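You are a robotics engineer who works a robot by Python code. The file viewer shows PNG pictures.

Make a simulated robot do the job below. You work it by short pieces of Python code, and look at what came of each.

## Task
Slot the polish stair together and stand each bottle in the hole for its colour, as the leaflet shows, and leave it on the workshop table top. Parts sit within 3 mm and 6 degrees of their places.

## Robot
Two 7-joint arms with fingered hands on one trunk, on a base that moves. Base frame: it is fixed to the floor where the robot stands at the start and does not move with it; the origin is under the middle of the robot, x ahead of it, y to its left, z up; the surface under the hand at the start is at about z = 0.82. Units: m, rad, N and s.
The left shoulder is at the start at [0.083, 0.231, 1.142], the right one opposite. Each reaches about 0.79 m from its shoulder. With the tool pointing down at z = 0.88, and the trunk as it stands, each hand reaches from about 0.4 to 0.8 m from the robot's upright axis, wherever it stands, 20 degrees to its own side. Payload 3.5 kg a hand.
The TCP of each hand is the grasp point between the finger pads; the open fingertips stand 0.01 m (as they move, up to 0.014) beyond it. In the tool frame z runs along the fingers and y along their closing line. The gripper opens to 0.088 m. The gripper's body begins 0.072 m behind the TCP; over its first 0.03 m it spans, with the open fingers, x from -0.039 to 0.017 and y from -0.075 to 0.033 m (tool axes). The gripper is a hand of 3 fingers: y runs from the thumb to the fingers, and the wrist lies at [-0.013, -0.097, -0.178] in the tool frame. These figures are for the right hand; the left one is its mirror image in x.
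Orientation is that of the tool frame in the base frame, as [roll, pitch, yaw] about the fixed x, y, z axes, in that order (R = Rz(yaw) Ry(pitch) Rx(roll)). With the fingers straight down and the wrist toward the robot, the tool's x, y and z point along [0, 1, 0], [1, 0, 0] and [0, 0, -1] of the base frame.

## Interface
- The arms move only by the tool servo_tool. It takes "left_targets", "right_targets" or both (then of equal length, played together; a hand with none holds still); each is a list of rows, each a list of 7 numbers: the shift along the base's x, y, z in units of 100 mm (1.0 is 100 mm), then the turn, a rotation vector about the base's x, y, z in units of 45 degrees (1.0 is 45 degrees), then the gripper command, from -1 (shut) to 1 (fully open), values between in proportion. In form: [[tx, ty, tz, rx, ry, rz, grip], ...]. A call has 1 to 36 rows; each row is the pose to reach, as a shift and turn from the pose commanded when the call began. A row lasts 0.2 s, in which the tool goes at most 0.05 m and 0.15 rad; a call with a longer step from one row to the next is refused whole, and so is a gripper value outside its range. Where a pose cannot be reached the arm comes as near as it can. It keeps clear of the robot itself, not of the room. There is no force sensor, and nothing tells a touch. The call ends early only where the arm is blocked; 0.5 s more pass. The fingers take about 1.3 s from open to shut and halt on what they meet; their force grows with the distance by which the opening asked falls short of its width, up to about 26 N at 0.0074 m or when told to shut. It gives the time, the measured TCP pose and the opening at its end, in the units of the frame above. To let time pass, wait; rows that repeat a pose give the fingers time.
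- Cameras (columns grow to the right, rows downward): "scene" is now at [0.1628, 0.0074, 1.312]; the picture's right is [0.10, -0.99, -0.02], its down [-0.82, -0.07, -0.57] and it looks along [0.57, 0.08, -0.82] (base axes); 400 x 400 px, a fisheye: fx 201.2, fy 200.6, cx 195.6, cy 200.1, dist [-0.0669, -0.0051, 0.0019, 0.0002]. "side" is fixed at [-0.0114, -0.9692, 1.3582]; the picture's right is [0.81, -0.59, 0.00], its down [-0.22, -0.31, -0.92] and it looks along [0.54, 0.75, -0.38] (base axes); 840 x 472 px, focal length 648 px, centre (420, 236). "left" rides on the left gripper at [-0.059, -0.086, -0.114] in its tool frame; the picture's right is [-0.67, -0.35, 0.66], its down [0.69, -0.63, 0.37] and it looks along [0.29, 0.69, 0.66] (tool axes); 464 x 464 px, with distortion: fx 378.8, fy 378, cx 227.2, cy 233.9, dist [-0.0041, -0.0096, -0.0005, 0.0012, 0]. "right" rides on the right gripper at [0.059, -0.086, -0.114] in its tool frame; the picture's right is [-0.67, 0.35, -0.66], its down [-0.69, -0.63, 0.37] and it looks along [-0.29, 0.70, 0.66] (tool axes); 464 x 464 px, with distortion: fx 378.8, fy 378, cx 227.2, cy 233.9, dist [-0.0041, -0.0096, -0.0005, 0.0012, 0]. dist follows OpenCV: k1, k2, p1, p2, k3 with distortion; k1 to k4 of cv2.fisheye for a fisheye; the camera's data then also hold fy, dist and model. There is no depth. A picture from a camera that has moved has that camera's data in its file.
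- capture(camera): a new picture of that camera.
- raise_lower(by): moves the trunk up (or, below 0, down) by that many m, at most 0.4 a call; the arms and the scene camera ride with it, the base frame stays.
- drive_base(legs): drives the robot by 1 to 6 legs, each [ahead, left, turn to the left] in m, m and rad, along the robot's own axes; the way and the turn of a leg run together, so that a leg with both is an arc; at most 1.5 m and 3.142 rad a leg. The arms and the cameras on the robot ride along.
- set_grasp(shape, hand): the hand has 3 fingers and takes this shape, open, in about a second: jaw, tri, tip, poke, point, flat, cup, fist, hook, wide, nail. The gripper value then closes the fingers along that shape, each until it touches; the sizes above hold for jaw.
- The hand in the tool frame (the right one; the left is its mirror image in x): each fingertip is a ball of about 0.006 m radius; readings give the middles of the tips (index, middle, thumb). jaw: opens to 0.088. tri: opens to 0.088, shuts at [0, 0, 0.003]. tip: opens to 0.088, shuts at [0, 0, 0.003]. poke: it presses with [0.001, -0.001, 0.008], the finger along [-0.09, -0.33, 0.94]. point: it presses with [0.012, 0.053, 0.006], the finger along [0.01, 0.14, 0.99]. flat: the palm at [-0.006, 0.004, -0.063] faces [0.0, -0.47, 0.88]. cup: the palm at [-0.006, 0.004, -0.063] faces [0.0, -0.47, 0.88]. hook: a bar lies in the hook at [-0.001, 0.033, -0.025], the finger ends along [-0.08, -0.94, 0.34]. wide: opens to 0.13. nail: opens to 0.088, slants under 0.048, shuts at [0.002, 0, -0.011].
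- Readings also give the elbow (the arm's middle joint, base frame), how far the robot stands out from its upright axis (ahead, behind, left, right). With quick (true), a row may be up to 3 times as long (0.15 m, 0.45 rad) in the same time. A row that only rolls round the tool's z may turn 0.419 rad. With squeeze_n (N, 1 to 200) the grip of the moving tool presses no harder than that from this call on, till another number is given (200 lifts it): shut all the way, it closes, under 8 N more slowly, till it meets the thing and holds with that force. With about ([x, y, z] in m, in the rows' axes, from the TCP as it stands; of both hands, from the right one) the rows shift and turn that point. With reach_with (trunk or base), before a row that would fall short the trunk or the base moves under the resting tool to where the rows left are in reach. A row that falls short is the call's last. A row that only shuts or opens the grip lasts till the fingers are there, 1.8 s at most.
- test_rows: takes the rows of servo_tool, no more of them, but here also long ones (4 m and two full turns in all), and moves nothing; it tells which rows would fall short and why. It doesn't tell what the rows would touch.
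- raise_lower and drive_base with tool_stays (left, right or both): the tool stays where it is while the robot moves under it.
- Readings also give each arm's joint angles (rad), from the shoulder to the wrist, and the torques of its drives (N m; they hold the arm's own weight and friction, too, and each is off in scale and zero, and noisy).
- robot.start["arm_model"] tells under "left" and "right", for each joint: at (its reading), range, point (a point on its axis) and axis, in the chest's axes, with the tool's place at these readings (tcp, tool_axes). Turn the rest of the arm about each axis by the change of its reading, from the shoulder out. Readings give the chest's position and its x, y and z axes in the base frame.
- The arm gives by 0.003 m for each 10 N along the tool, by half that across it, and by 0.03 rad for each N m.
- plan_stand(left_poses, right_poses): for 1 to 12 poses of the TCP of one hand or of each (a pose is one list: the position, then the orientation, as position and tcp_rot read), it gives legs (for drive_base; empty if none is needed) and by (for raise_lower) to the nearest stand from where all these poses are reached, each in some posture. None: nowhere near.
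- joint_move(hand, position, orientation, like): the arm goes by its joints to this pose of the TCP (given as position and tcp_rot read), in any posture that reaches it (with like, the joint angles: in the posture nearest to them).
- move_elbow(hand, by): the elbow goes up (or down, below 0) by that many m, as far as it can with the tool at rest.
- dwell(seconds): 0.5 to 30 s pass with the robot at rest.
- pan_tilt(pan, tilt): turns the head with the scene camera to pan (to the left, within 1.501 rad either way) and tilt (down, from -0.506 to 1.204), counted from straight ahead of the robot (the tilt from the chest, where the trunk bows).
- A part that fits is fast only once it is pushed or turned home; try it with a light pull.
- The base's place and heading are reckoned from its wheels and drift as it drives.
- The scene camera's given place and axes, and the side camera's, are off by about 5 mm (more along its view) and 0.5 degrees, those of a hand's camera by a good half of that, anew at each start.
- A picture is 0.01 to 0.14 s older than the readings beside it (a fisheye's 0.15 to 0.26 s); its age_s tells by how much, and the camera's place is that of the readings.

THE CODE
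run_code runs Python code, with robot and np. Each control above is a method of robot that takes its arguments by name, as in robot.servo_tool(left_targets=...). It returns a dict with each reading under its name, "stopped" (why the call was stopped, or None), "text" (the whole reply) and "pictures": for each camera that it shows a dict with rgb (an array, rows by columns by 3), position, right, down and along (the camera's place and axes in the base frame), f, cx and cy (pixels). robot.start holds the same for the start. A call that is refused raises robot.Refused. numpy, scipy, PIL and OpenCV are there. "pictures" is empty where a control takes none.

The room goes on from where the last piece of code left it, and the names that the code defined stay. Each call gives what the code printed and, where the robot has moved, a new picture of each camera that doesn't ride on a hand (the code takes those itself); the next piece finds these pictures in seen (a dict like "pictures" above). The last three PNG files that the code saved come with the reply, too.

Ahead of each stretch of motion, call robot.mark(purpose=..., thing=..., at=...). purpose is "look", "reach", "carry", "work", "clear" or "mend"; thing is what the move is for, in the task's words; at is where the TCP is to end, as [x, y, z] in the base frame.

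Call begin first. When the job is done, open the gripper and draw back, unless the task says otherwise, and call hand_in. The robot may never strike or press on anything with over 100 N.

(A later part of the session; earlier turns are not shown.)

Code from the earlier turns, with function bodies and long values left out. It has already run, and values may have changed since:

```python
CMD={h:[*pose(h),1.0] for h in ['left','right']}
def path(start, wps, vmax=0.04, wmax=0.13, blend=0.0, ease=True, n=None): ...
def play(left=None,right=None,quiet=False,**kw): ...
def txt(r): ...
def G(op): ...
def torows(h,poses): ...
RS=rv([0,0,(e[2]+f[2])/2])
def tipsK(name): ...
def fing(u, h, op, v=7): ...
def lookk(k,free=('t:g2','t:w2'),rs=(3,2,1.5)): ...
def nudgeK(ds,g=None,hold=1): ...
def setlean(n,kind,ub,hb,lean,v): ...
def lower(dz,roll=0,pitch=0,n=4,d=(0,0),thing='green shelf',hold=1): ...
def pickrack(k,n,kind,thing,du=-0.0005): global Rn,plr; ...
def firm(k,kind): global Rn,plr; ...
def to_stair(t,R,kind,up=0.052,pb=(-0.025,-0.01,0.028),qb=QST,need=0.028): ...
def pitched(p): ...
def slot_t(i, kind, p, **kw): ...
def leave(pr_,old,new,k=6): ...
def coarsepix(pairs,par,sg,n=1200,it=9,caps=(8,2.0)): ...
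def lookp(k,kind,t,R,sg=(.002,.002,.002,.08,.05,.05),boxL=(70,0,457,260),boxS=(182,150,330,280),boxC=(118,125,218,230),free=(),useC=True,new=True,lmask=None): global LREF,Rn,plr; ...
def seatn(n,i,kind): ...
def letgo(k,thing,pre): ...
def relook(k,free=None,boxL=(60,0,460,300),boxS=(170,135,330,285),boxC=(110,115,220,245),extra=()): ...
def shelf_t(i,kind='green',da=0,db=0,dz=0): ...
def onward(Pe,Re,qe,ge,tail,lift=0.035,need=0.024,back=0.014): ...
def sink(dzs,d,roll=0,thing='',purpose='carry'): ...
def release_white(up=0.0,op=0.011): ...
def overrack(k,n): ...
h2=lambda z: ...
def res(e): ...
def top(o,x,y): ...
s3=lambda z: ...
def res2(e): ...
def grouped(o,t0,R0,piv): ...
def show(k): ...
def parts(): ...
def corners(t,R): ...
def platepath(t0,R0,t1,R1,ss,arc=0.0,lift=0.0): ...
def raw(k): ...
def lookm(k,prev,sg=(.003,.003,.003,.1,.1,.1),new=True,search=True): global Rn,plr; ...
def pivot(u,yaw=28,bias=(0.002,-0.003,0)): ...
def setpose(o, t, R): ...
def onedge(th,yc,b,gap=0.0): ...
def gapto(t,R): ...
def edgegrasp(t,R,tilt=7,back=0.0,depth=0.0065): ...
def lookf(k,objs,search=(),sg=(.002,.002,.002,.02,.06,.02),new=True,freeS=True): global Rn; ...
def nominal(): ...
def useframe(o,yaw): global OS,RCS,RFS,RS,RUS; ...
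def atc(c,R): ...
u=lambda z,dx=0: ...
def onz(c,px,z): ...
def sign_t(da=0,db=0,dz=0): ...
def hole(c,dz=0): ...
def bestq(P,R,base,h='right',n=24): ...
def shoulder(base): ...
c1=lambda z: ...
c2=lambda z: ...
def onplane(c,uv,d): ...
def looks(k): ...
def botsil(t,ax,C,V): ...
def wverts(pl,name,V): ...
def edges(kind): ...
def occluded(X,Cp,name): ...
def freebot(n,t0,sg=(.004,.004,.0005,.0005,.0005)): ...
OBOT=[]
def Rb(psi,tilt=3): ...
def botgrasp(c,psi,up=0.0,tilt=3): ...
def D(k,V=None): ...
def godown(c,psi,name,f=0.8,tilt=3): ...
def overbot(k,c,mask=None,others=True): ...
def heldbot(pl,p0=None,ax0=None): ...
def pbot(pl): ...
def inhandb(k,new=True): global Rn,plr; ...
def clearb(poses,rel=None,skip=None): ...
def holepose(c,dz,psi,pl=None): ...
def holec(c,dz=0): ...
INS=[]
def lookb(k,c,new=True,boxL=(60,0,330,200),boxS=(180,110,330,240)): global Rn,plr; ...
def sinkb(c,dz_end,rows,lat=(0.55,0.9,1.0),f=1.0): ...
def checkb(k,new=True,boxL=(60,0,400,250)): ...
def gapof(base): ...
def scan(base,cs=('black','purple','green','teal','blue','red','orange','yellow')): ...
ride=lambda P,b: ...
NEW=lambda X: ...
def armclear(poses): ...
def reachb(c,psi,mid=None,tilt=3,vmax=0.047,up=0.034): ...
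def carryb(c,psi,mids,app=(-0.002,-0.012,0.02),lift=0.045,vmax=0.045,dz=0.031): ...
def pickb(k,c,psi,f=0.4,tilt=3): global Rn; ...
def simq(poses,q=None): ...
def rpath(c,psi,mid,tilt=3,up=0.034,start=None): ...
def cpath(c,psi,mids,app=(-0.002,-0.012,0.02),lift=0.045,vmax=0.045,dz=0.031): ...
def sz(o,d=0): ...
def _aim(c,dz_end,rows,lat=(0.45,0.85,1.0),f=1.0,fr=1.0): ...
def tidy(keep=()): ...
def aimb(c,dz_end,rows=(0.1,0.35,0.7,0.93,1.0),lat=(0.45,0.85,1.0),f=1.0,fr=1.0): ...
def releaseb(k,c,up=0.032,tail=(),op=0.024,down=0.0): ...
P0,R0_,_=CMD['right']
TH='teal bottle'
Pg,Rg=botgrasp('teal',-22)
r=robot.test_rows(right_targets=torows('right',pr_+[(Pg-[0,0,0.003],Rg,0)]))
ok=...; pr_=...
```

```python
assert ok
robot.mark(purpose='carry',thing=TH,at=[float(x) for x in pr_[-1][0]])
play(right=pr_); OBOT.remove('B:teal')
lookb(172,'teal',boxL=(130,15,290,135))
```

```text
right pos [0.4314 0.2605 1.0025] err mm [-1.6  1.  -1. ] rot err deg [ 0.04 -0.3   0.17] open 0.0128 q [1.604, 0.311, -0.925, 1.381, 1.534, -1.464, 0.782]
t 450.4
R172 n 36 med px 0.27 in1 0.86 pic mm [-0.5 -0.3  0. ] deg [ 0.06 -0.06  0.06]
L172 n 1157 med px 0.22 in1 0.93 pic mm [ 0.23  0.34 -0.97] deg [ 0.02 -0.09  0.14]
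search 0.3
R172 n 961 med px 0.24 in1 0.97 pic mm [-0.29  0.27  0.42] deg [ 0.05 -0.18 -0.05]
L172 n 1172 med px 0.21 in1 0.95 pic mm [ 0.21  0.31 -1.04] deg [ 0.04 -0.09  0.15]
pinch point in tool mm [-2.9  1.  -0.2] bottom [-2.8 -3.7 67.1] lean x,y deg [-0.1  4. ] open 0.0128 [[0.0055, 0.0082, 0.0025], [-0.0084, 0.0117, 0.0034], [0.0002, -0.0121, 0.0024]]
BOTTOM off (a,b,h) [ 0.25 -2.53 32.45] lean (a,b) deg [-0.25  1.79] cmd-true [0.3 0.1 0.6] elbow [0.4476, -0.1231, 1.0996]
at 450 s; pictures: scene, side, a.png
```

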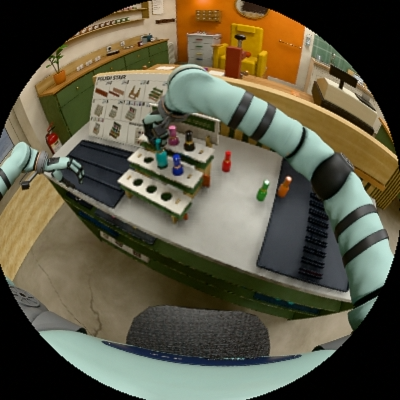

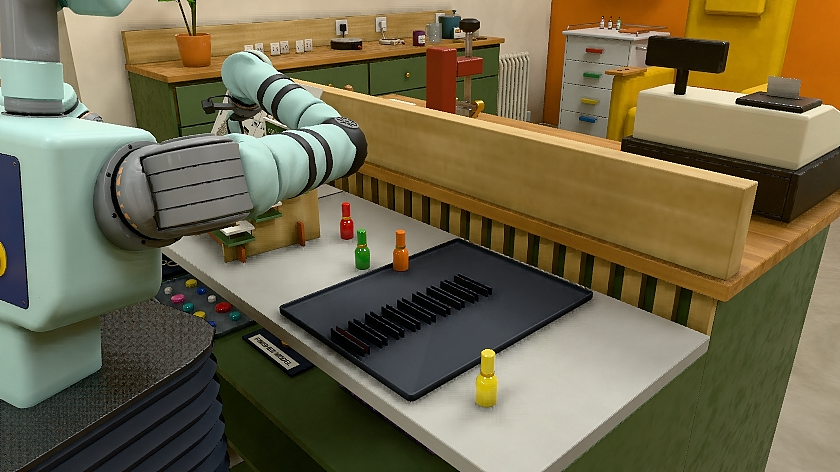

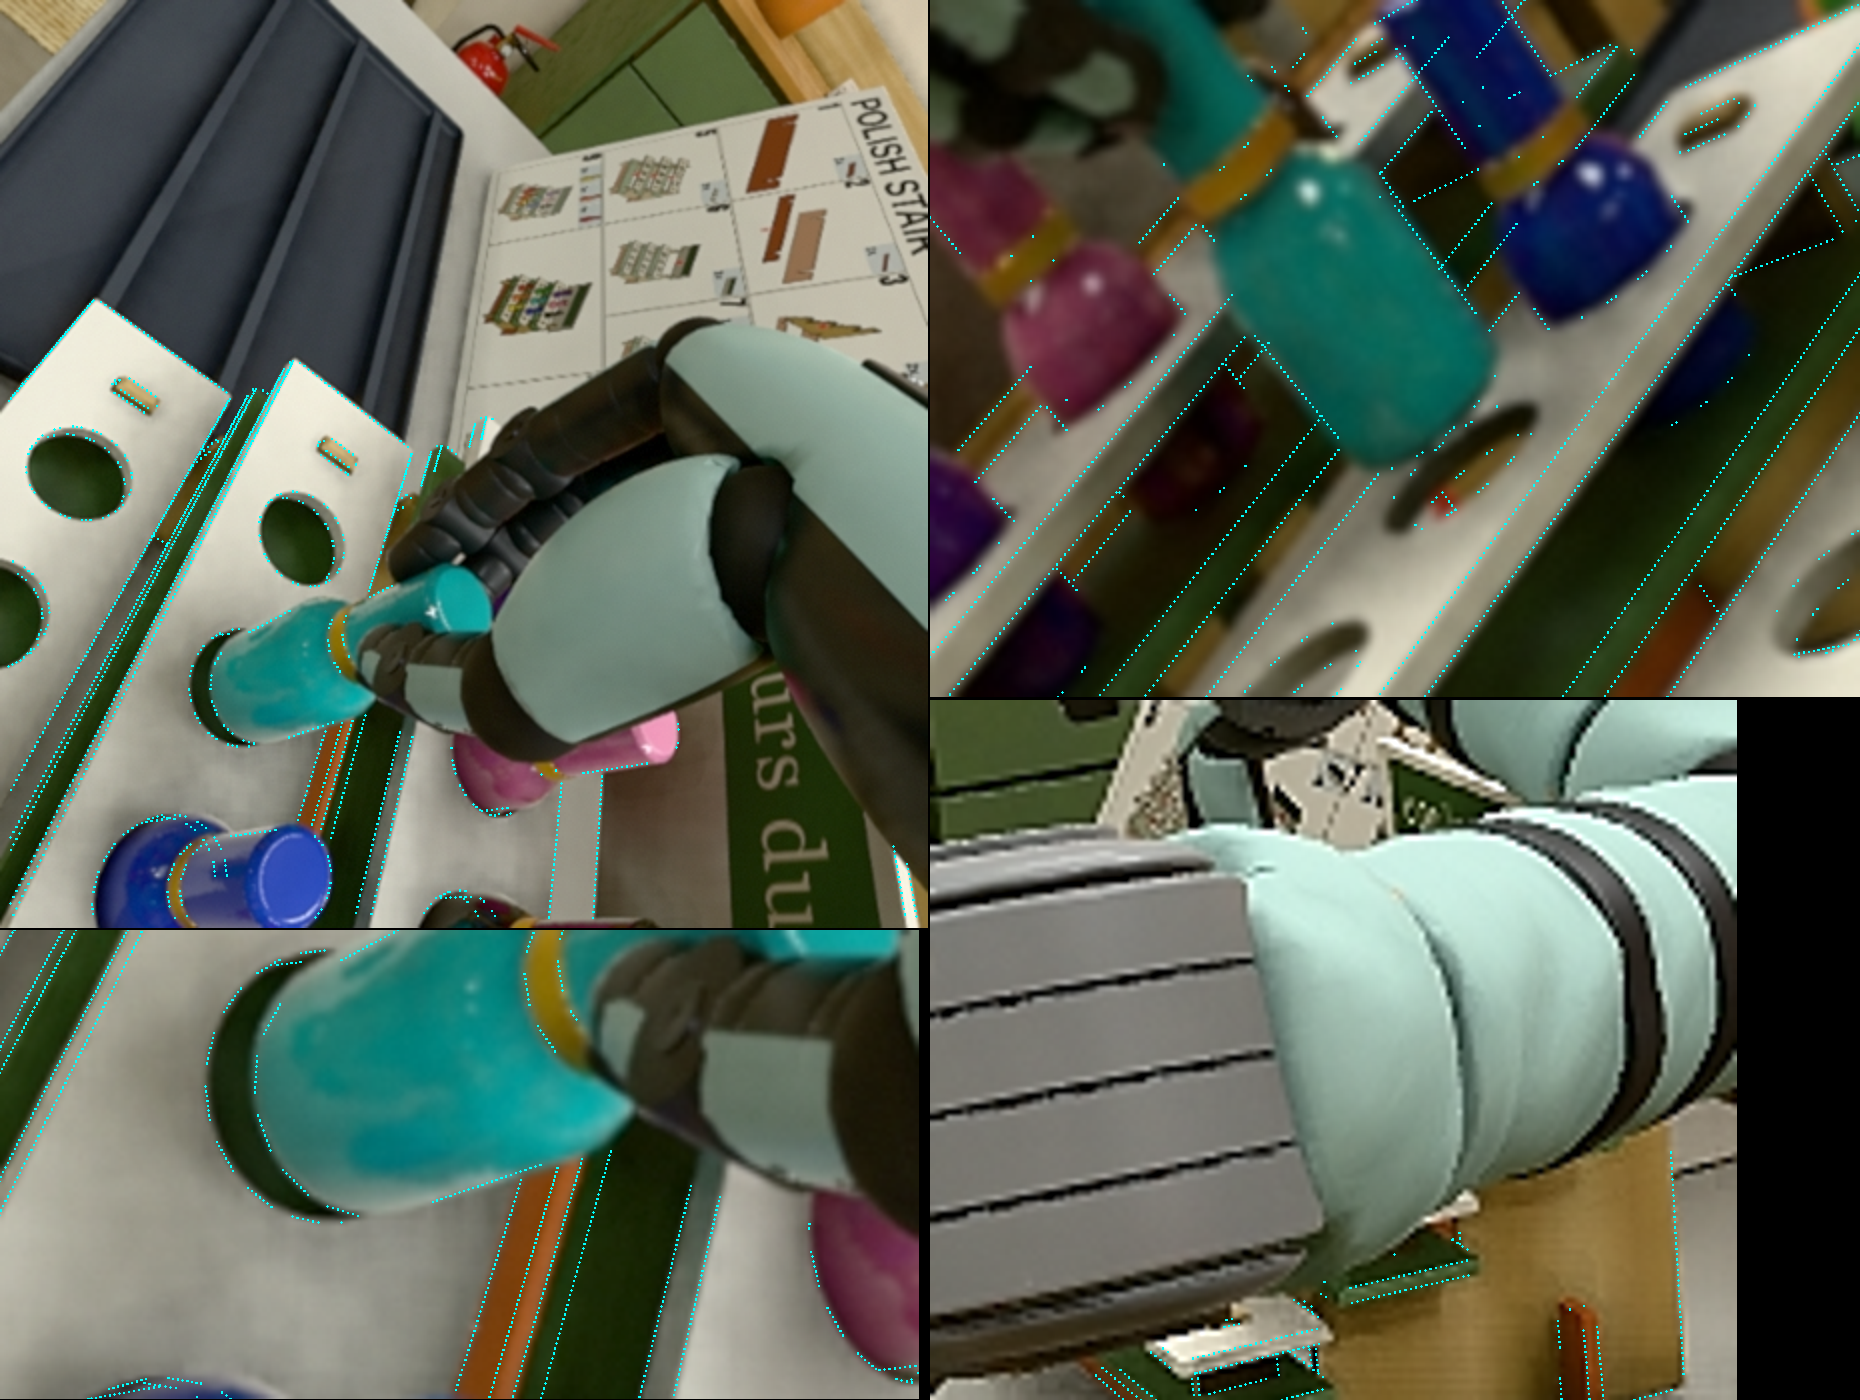

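```python
aimb('teal',0.0215,rows=(0.1,0.35,0.75,1.0),f=0.9)
lookb(173,'teal',boxL=(130,15,290,135))
```

```text
tcp shift [  0.1   0.2 -10.9]
8ps:w2 6ps:w2 2ps:w2 1ps:w2 1ps:w2
right pos [0.4321 0.2595 0.9924] err mm [-0.9 -0.2 -0.2] rot err deg [-0.15  0.24  0.11] open 0.0123 q [1.564, 0.318, -0.925, 1.41, 1.492, -1.422, 0.775]
t 451.5
R173 n 37 med px 0.38 in1 0.86 pic mm [-0.5 -0.3  0. ] deg [ 0.06 -0.06  0.06]
L173 n 1146 med px 0.20 in1 0.93 pic mm [ 0.24  0.45 -1.1 ] deg [ 0.02 -0.09  0.16]
search 0.3
R173 n 976 med px 0.26 in1 0.96 pic mm [-1.37  0.73  1.23] deg [-0.09 -0.06 -0.07]
L173 n 1156 med px 0.20 in1 0.94 pic mm [ 0.26  0.37 -1.18] deg [ 0.04 -0.09  0.16]
pinch point in tool mm [-2.8  0.6 -0.6] bottom [-2.9 -4.  66.8] lean x,y deg [0.1 3.9] open 0.0123 [[0.0055, 0.0082, 0.0025], [-0.0108, 0.0108, 0.0023], [0.0002, -0.0121, 0.0024]]
BOTTOM off (a,b,h) [-0.26 -1.36 21.74] lean (a,b) deg [0.17 0.03] cmd-true [0.1 0.7 0.7] elbow [0.4469, -0.1275, 1.0878]
at 452 s; pictures: scene, side, a.png
```

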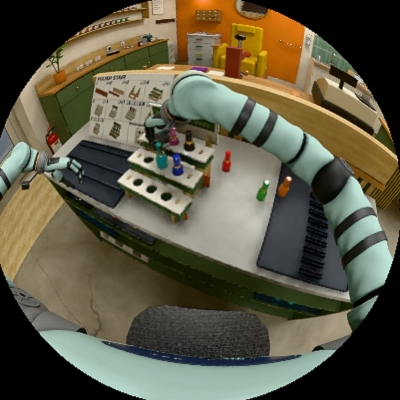

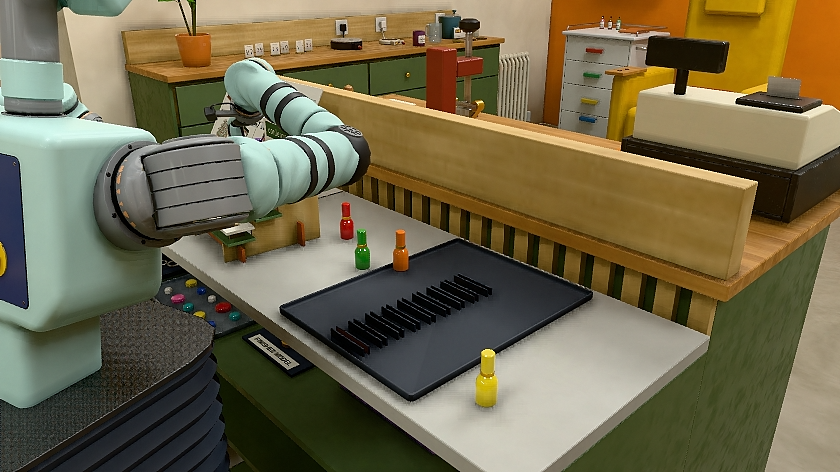

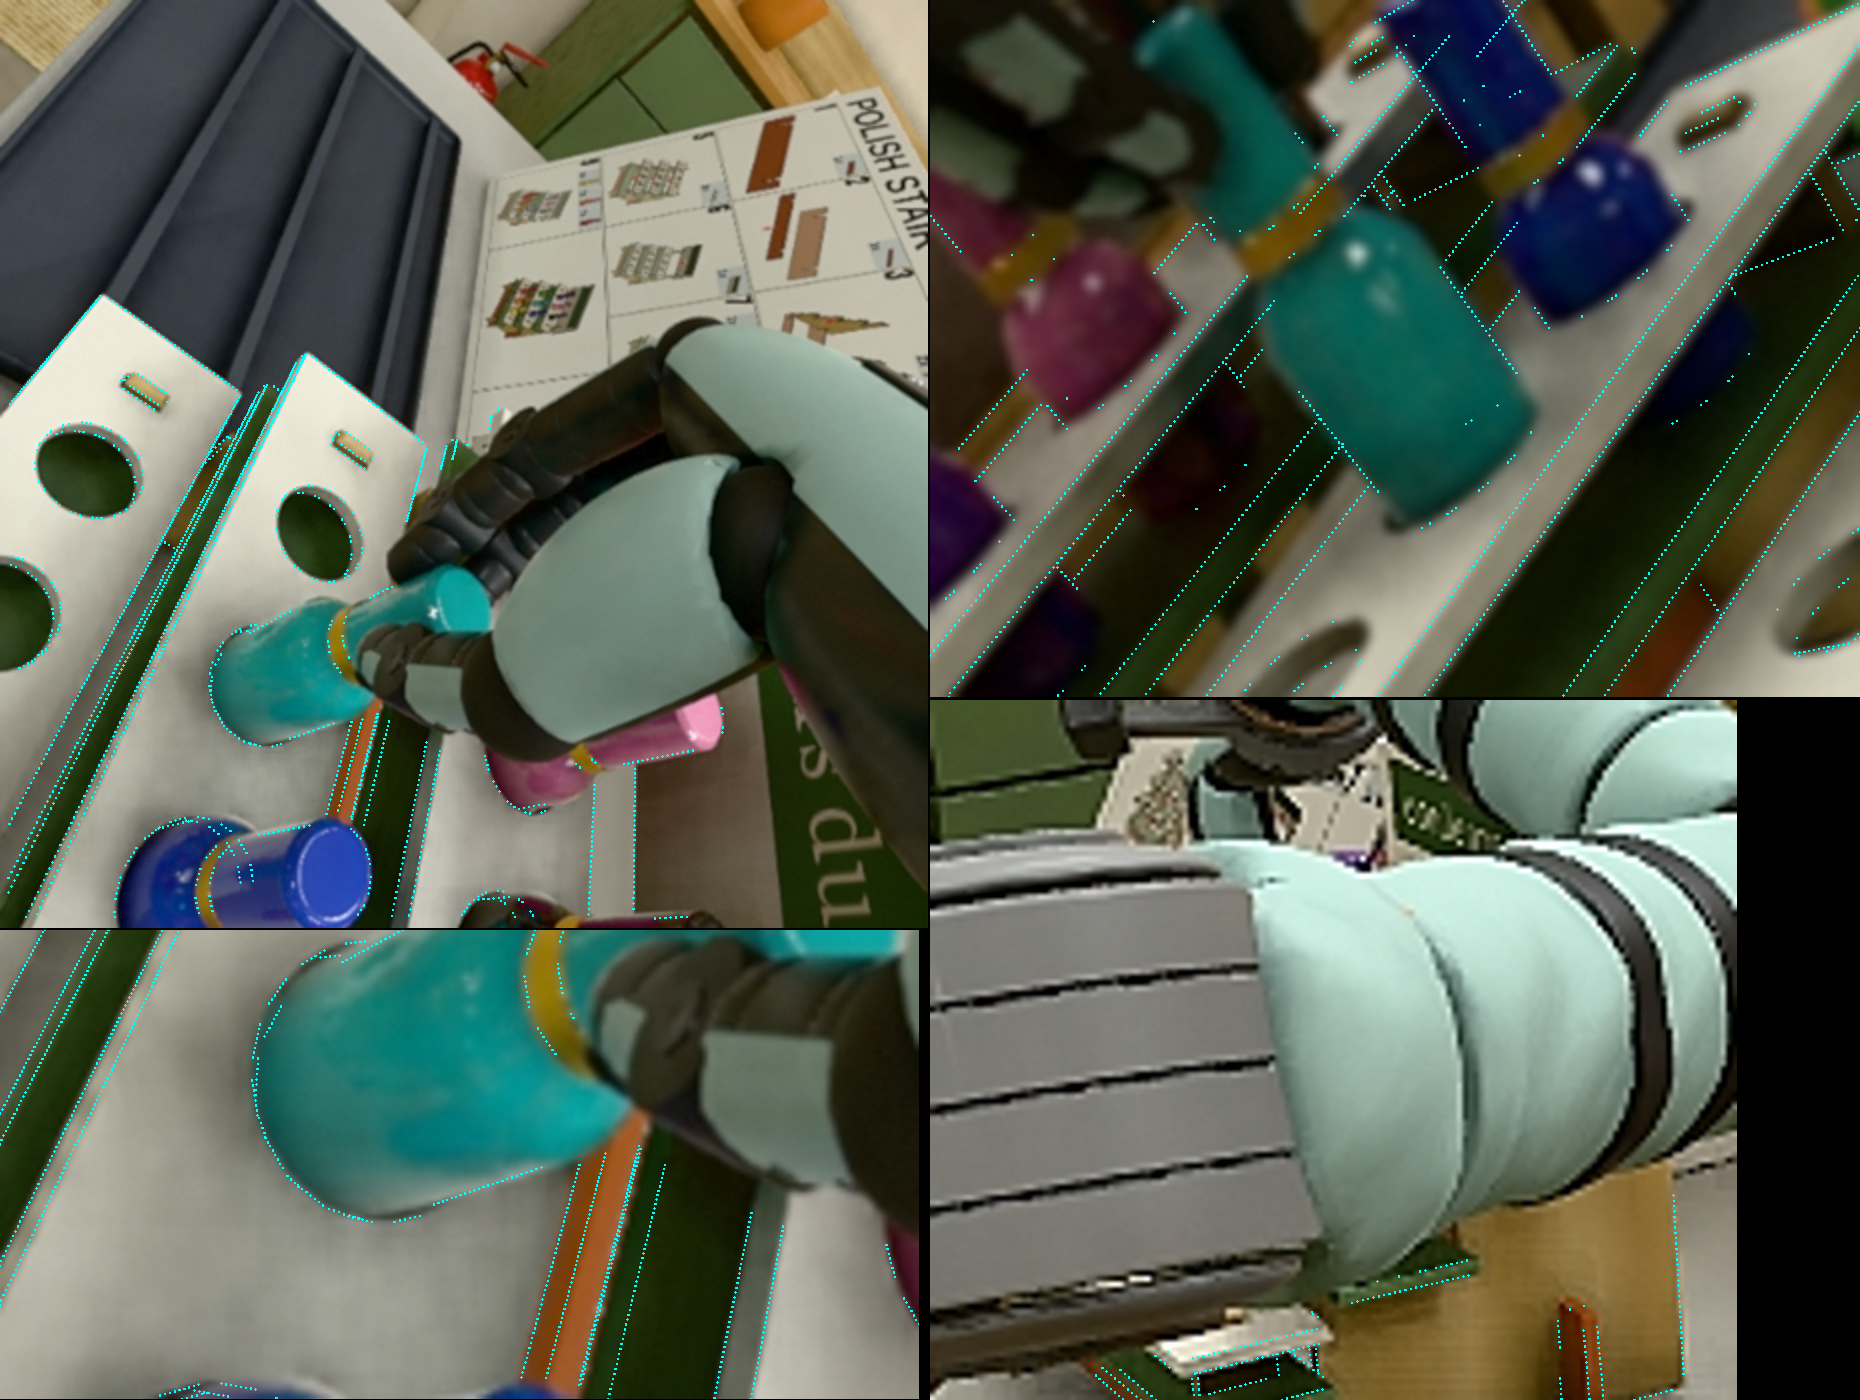

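```python
sinkb('teal',0.0003,(0.04,0.22,0.55,0.85,1.0),lat=(0.9,1.0),f=0.9)
lookb(174,'teal',boxL=(130,15,290,135))
```

```text
right pos [0.4319 0.2599 0.9715] err mm [-1.3 -1.   0.3] rot err deg [-0.15  0.24  0.11] open 0.0123 q [1.524, 0.311, -0.941, 1.414, 1.447, -1.388, 0.763]
t 452.8
R174 n 17 med px 0.23 in1 1.00 pic mm [-0.5 -0.3  0. ] deg [ 0.06 -0.06  0.06]
L174 n 1129 med px 0.20 in1 0.94 pic mm [ 0.25  0.5  -1.03] deg [ 0.02 -0.08  0.16]
search 0.28
R174 n 993 med px 0.23 in1 0.96 pic mm [ 0.79 -0.49  0.67] deg [-0.11 -0.06 -0.04]
L174 n 1127 med px 0.20 in1 0.95 pic mm [ 0.22  0.55 -1.05] deg [ 0.02 -0.09  0.16]
pinch point in tool mm [-4.1  1.2 -1.1] bottom [ 1.6 -9.  65.4] lean x,y deg [-4.9  8.6] open 0.0123 [[0.0055, 0.0082, 0.0025], [-0.0108, 0.0108, 0.0023], [0.0002, -0.0121, 0.0024]]
BOTTOM off (a,b,h) [-5.65 -5.27  1.83] lean (a,b) deg [5.92 3.69] cmd-true [0.3 1.9 0.2] elbow [0.444, -0.1328, 1.0746]
at 453 s; pictures: scene, side, a.png
```

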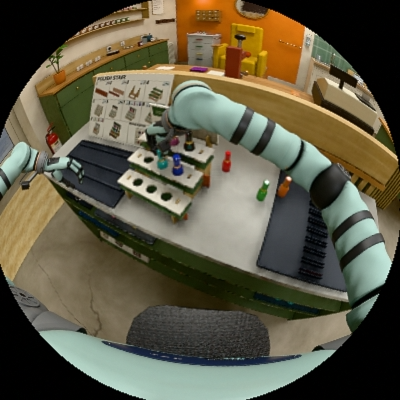

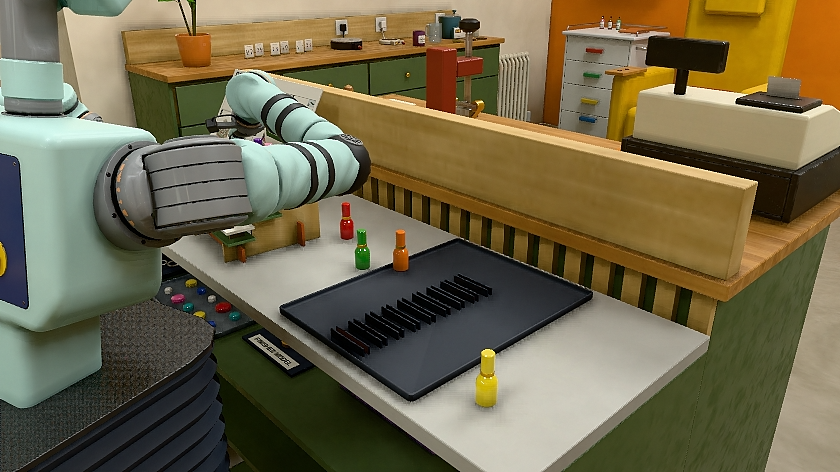

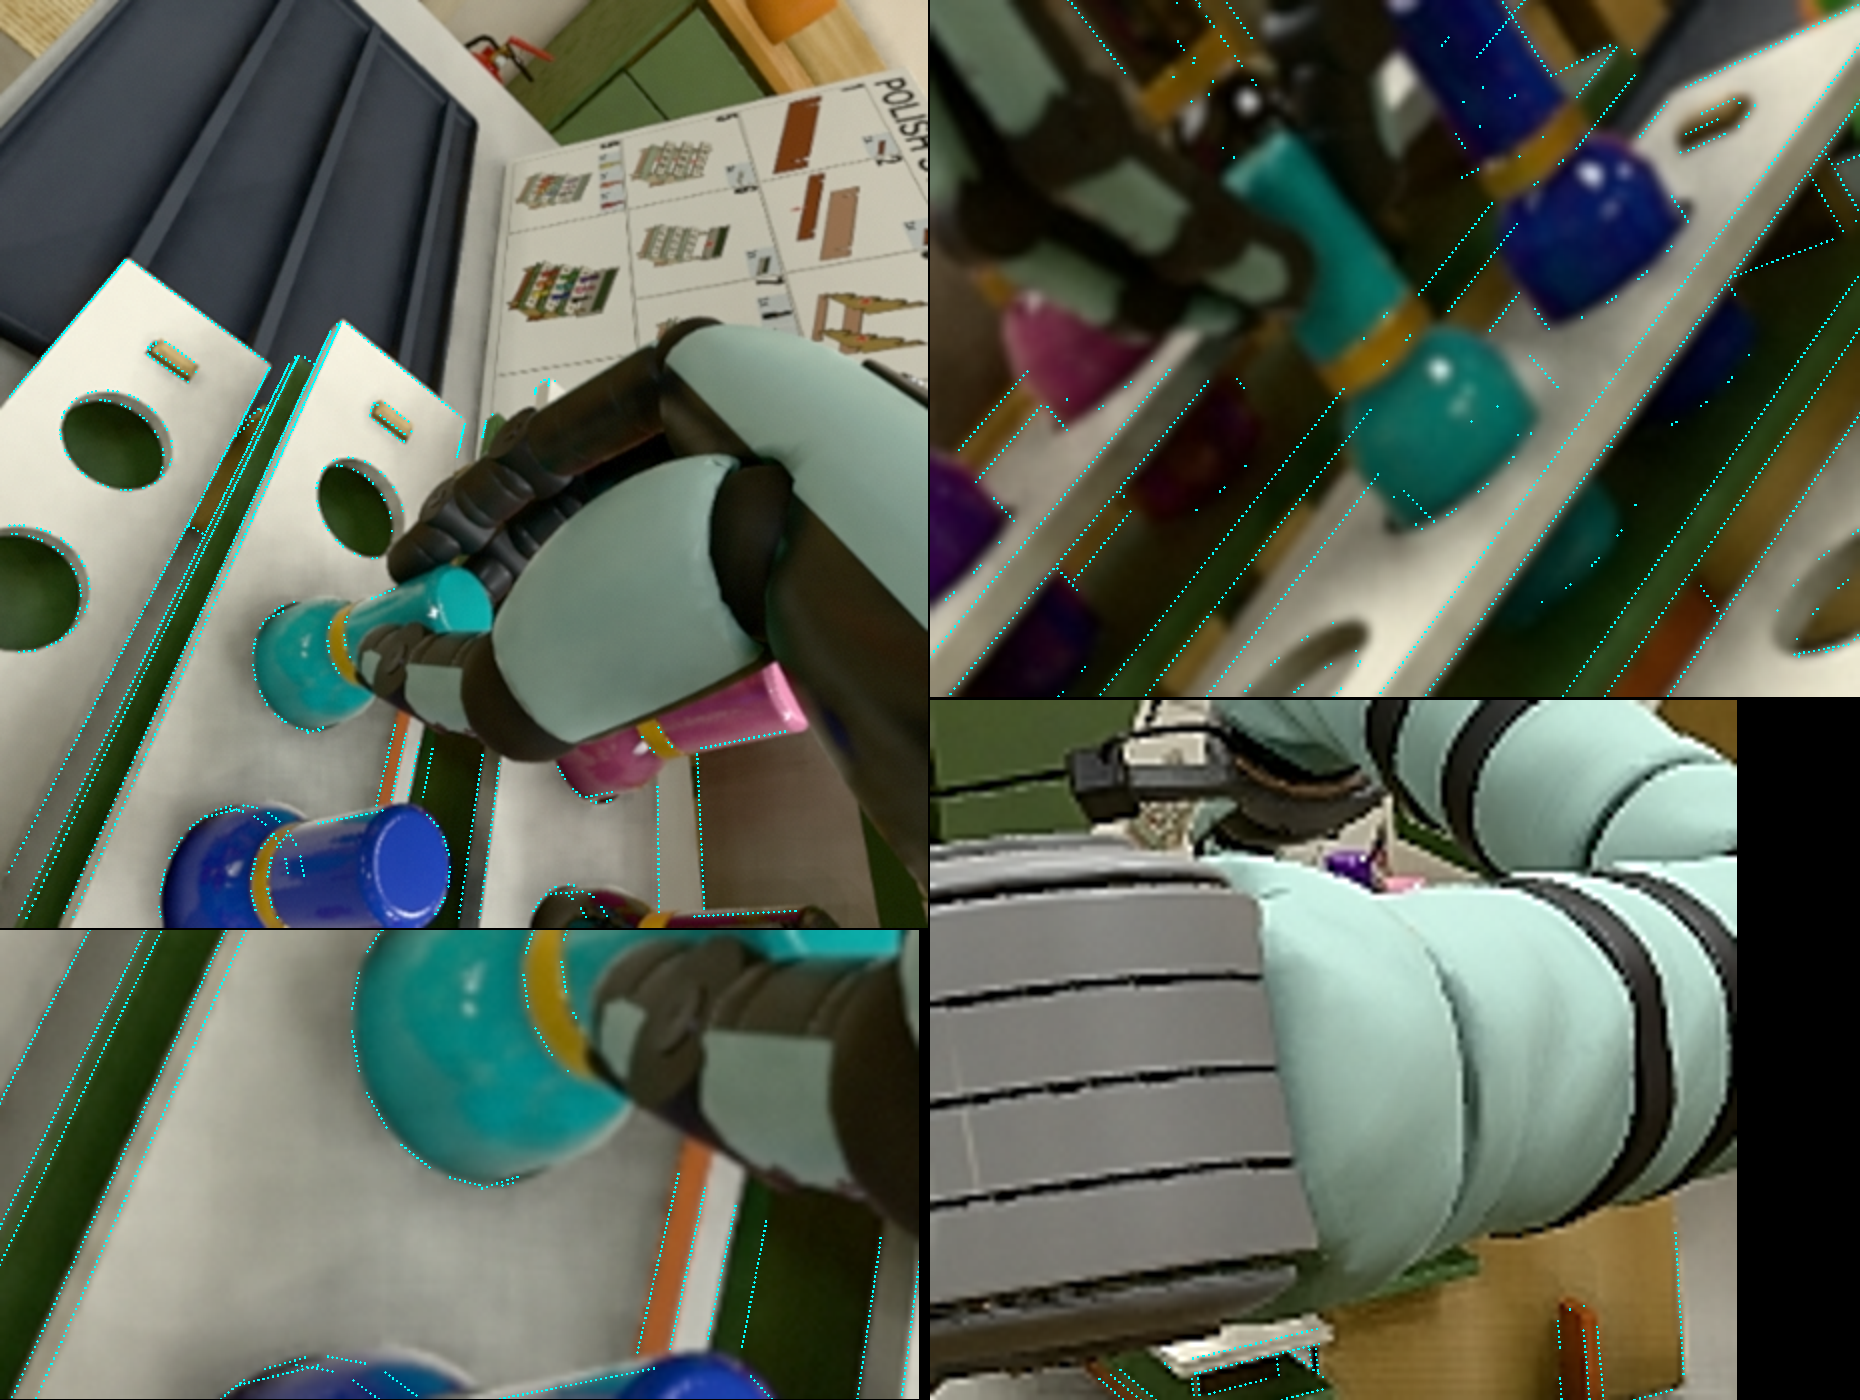

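```python
P0,R0_,_=CMD['right']
releaseb(175,'teal',tail=[(P0+RS@[-0.004,-0.014,0.048],R0_,G(0.024),0.025)])
TH='green bottle'
for psi in (50,60,70,80):
    p_=rpath('green',psi,[((0.44,0.12,1.022),0.3),((0.525,0.025,0.99),0.85)]); Q_,E_=simq(p_); print(psi,len(p_),Q_[-1].round(2),'elb',E_[-1].round(2),'maxstep %.2f'%np.abs(np.diff(Q_,axis=0)).max())
pr_,ok=reachb('green',68,[((0.44,0.12,1.022),0.3),((0.525,0.025,0.99),0.85)]); clearb([(*botgrasp('green',68),G(0.034))],skip='B:green')
```

```text
15h:blue 17hs:w3 18h:blue 20h:blue 24h:blue 29h:blue 32h:blue
right pos [0.428  0.2467 1.0195] err mm [-1.5 -0.2  0.3] rot err deg [-0.17  0.13  0.11] open 0.0232 q [1.599, 0.363, -0.906, 1.47, 1.555, -1.478, 0.829]
t 455.7
R175 n 867 med px 0.20 in1 0.96 pic mm [-1.63  0.23 -1.11] deg [ 0.12 -0.15  0.06]
L175 n 1130 med px 0.19 in1 0.94 pic mm [ 0.3   0.14 -1.19] deg [ 0.07 -0.09  0.18]
R175 n 944 med px 0.20 in1 0.97 pic mm [-1.51  0.19 -1.07] deg [ 0.13 -0.12  0.05]
L175 n 1226 med px 0.20 in1 0.94 pic mm [ 0.29  0.17 -1.19] deg [ 0.07 -0.09  0.17]
I:pink [-1.7  0.6  0.3] [-0.5 -0.2]
I:black [ 1.5  0.6 -0.3] [-0.1 -0.4]
I:purple [ 1.1  0.1 -0.5] [0.2 0.5]
I:blue [-0.1  0.5 -0.2] [-0.3  0.7]
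I:teal [-0.8 -0.1  0. ] [ 0.1 -0.1]
50 12 [ 1.02  1.   -0.83  1.99  1.24 -1.36  1.1 ] elb [ 0.45 -0.37  1.03] maxstep 0.17
60 12 [ 0.97  1.   -0.76  1.95  1.34 -1.28  0.81] elb [ 0.45 -0.38  1.02] maxstep 0.17
70 12 [ 0.94  0.98 -0.7   1.89  1.48 -1.26  0.52] elb [ 0.45 -0.38  1.02] maxstep 0.17
80 12 [ 0.93  0.95 -0.65  1.82  1.64 -1.28  0.25] elb [ 0.44 -0.37  1.01] maxstep 0.16
31h:blue 33h:blue 42hblack 50hs:w3 45h:sign 63h:sign 69hgreen 44hgreen 26hgreen 20hgreen 20hgreen
every row is in reach 11
    [1.57, 0.41, -0.9, 1.52, 1.56, -1.48, 0.84] [0.46, -0.15, 1.1] 0.0
    [1.47, 0.66, -0.87, 1.85, 1.62, -1.54, 0.97] [0.48, -0.23, 1.1] 0.0
    [1.33, 0.87, -0.79, 1.97, 1.66, -1.51, 0.91] [0.48, -0.3, 1.08] 0.0
    [1.15, 1.01, -0.71, 1.96, 1.64, -1.42, 0.73] [0.47, -0.36, 1.07] 0.0
    [1.03, 1.02, -0.69, 1.93, 1.55, -1.33, 0.63] [0.45, -0.38, 1.04] 0.0
    [1.01, 1.02, -0.69, 1.92, 1.54, -1.32, 0.62] [0.45, -0.38, 1.04] 0.0
    [1.01, 1.02, -0.69, 1.92, 1.54, -1.32, 0.62] [0.45, -0.38, 1.04] 0.0
50hrange
at 456 s; pictures: scene, side, a.png
```

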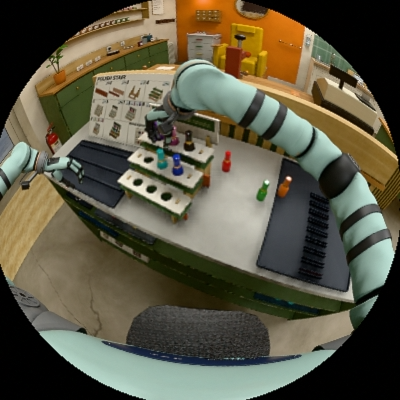

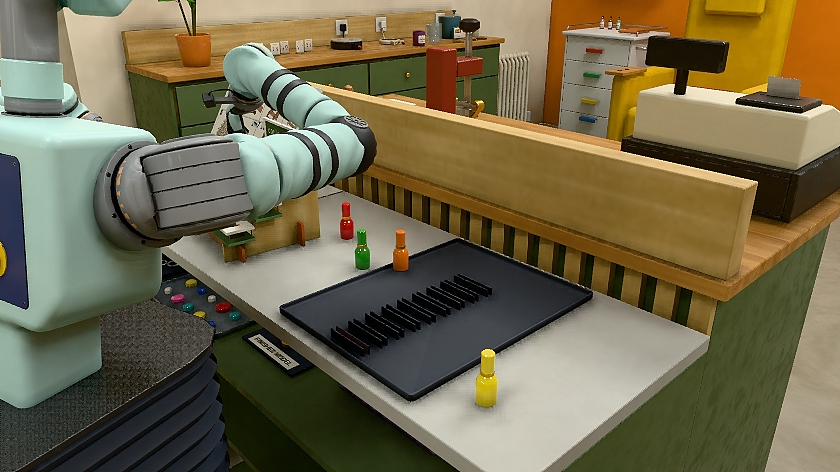

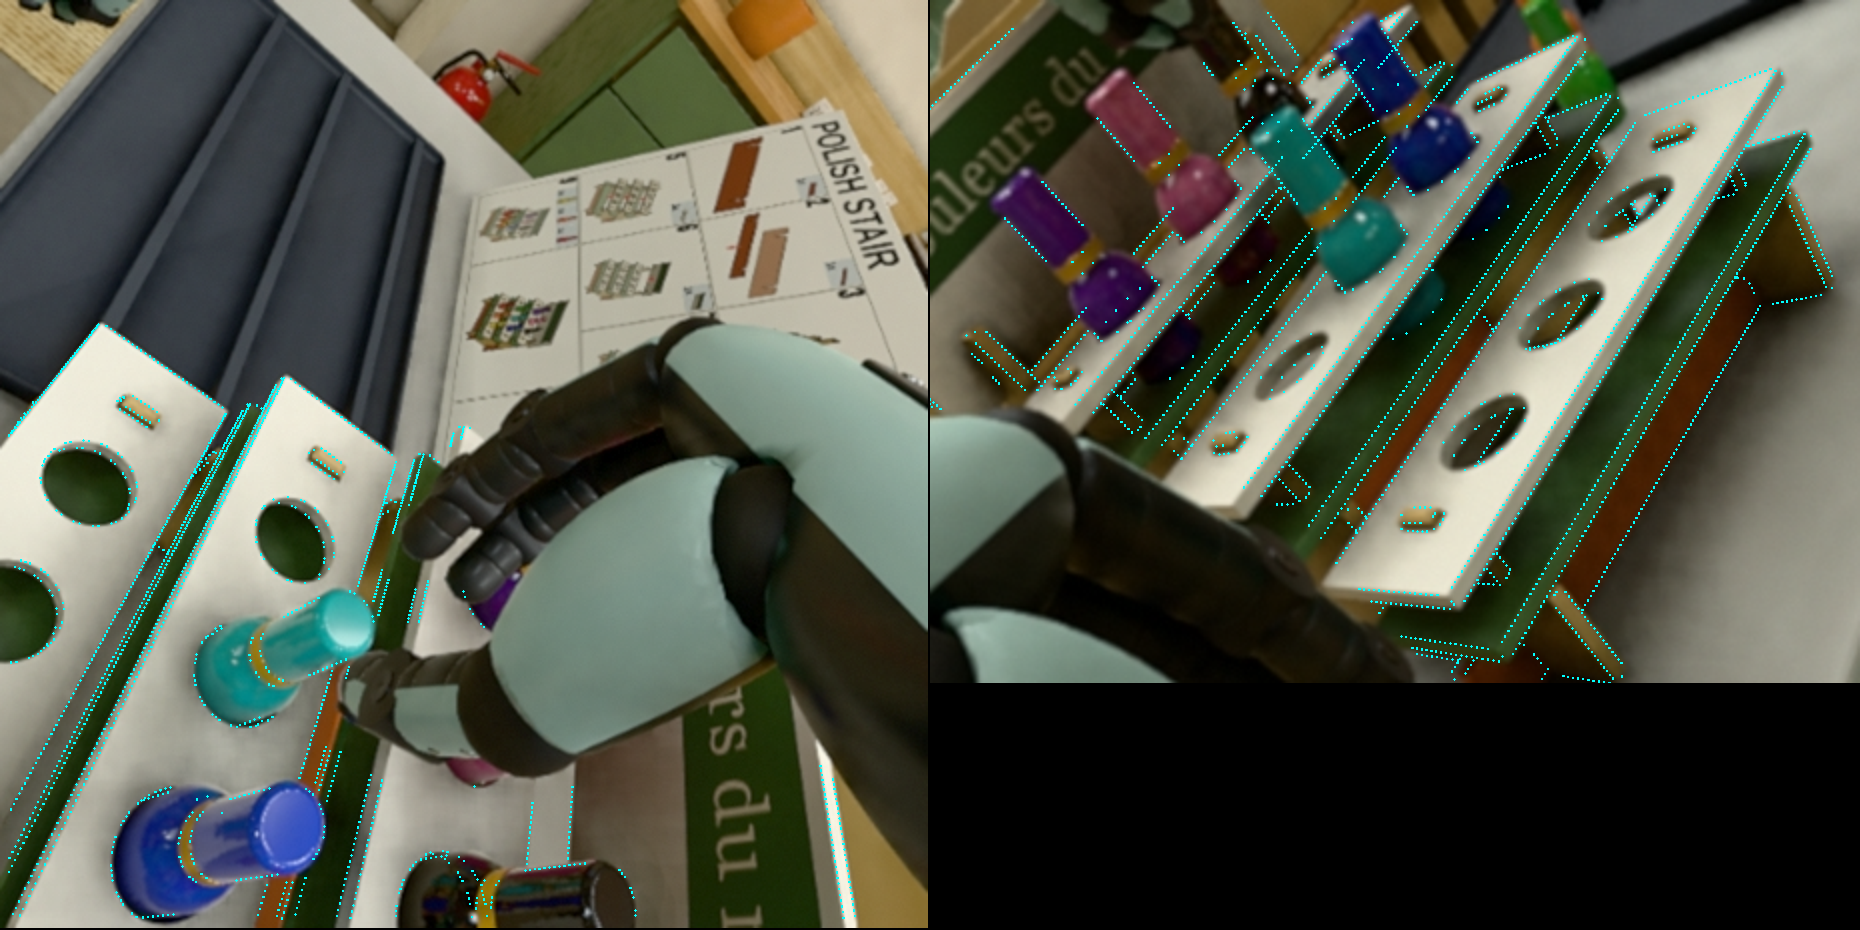

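```python
assert ok
robot.mark(purpose='reach',thing=TH,at=[float(x) for x in botgrasp('green',68)[0]])
play(right=pr_)
Rn=overbot(176,'green')
```

```text
right pos [ 0.553  -0.0037  0.9223] err mm [ 0.9 -0.6 -0.3] rot err deg [ 0.05 -0.21  0.19] open 0.032 q [1.019, 1.025, -0.7, 1.937, 1.541, -1.314, 0.623]
t 458.2
R176 n 283 med px 0.31 in1 0.87 pic mm [ 0.38 -0.32  0.46] deg [-0.11  0.02 -0.02]
R176 n 281 med px 0.32 in1 0.88 pic mm [ 0.12 -0.38  0.45] deg [-0.09 -0.01 -0.07]
bottle in tool [ 0.2 -0.7 33.4] cmd-true [-1.2  1.   0.5] moved [-0.3 -0.1  0.1] [[0.0049, 0.0224, 0.0023], [-0.0097, 0.0231, 0.0038], [-0.0006, -0.0239, 0.003]] elbow [0.4532, -0.3834, 1.0402]
at 458 s; pictures: scene, side, a.png
```

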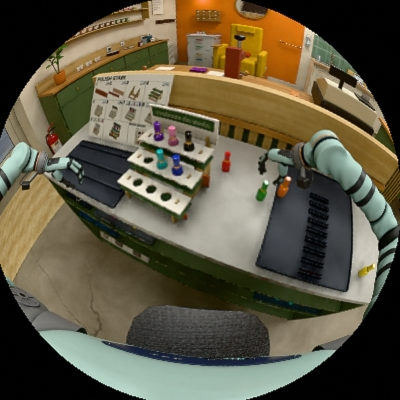

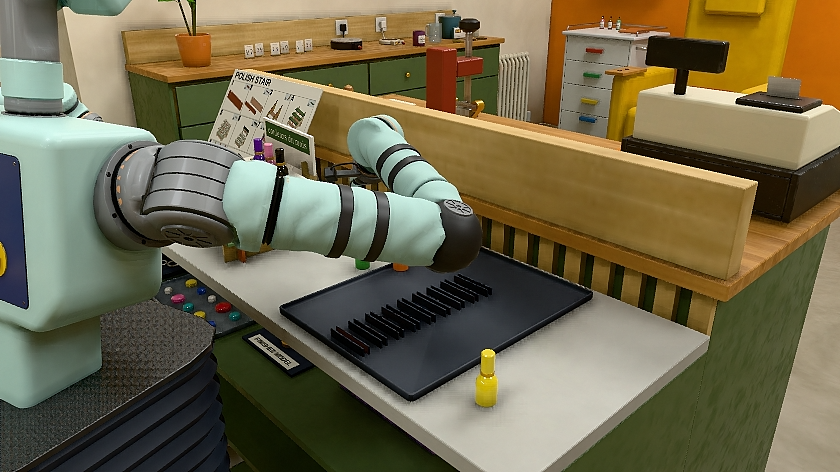

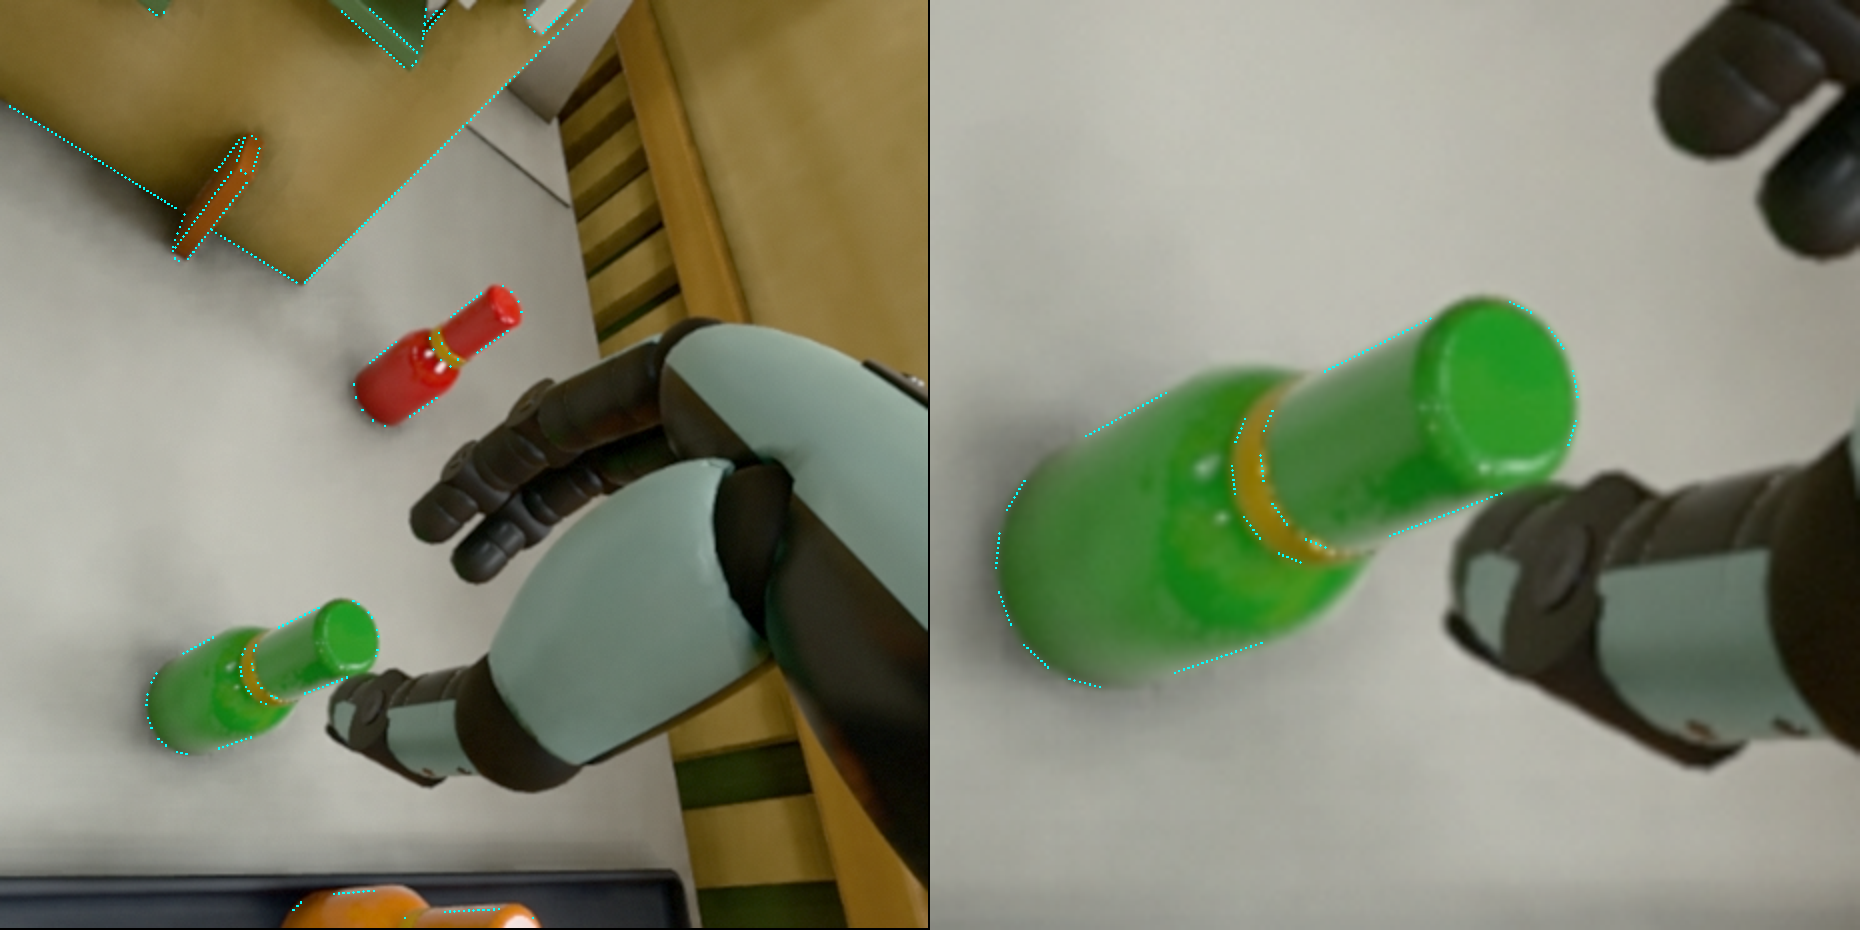

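```python
if pickb(177,'green',68,f=0.5):
    print(holec('green'))
    pr_,ok=carryb('green',80,[((0.49,0.05,0.985),0.2),((-0.05,-0.18,0.025),0.6,'rel'),((-0.052,-0.02,0.028),1.0,'rel')],app=(-0.006,0.0,0.02))
    Q_,E_=simq(pr_); print('maxstep',np.abs(np.diff(Q_,axis=0)).max(),Q_[-1].round(2),E_[:,2].min())
```

```text
right pos [ 0.5505 -0.0033  0.8895] err mm [-0.7 -0.6  0.5] rot err deg [-0.14 -0.07  0.31] open 0.032 q [0.956, 0.993, -0.717, 1.927, 1.456, -1.262, 0.595]
t 459.4
R177 n 255 med px 0.30 in1 0.90 pic mm [-0.68  0.21 -0.37] deg [ 0.01 -0.02  0.03]
R177 n 254 med px 0.27 in1 0.91 pic mm [-0.79  0.15 -0.42] deg [ 0.02 -0.04  0.01]
bottle in tool [-2.7  1.5  1.4] cmd-true [ 1.   0.9 -1.3] moved [-0.5 -0.2  0.3] [[0.0049, 0.0224, 0.0023], [-0.0097, 0.0231, 0.0038], [-0.0006, -0.0239, 0.003]] elbow [0.4475, -0.3831, 1.0191]
right pos [ 0.5509 -0.0036  0.889 ] err mm [-0.3 -0.9  0. ] rot err deg [-0.14 -0.07  0.31] open 0.0124 q [0.955, 0.993, -0.717, 1.925, 1.454, -1.26, 0.593]
t 461.3
coarse 0.18
R178 n 41 med px 0.21 in1 0.98 pic mm [0. 0. 0.] deg [0. 0. 0.]
pinch point in tool mm [-2.9  0.3  0.5] bottom [-1.7 -2.3 67.9] lean x,y deg [-1.1  2.2] open 0.0124 [[0.0047, 0.0101, 0.0026], [-0.0097, 0.0118, 0.0028], [-0.0002, -0.0123, 0.0024]]
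sd [0.0002 0.0004 0.0005 0.0037 0.0027]
[0.4348 0.3104 0.9032]
6ptable 25ptable 47ptable 69ptable 67h:sign 64h:sign 44ps:w2 30ps:w2 32ps:w2 28p:blue 30p:teal 24p:teal 22p:teal 21p:teal 11ps:w2 8ps:w2 8ps:w2
every row is in reach 17 [0.4318 0.3106 1.0021]
    [0.97, 1.0, -0.71, 1.92, 1.47, -1.27, 0.59] [0.45, -0.38, 1.02] 0.0
    [1.23, 0.94, -0.77, 2.03, 1.6, -1.48, 0.9] [0.48, -0.33, 1.07] 0.0
    [1.56, 0.59, -0.93, 1.94, 1.62, -1.64, 1.21] [0.48, -0.2, 1.11] 0.0
    [1.7, 0.17, -0.92, 1.21, 1.53, -1.47, 0.78] [0.42, -0.08, 1.12] 0.0
    [1.68, 0.13, -0.91, 1.07, 1.5, -1.39, 0.64] [0.41, -0.07, 1.11] 0.0
    [1.68, 0.13, -0.91, 1.07, 1.5, -1.39, 0.64] [0.41, -0.07, 1.11] 0.0
maxstep 0.19850589095651738 [ 1.68  0.13 -0.91  1.07  1.5  -1.39  0.64] 1.0233803866882154
at 461 s; pictures: scene, side, a.png
```

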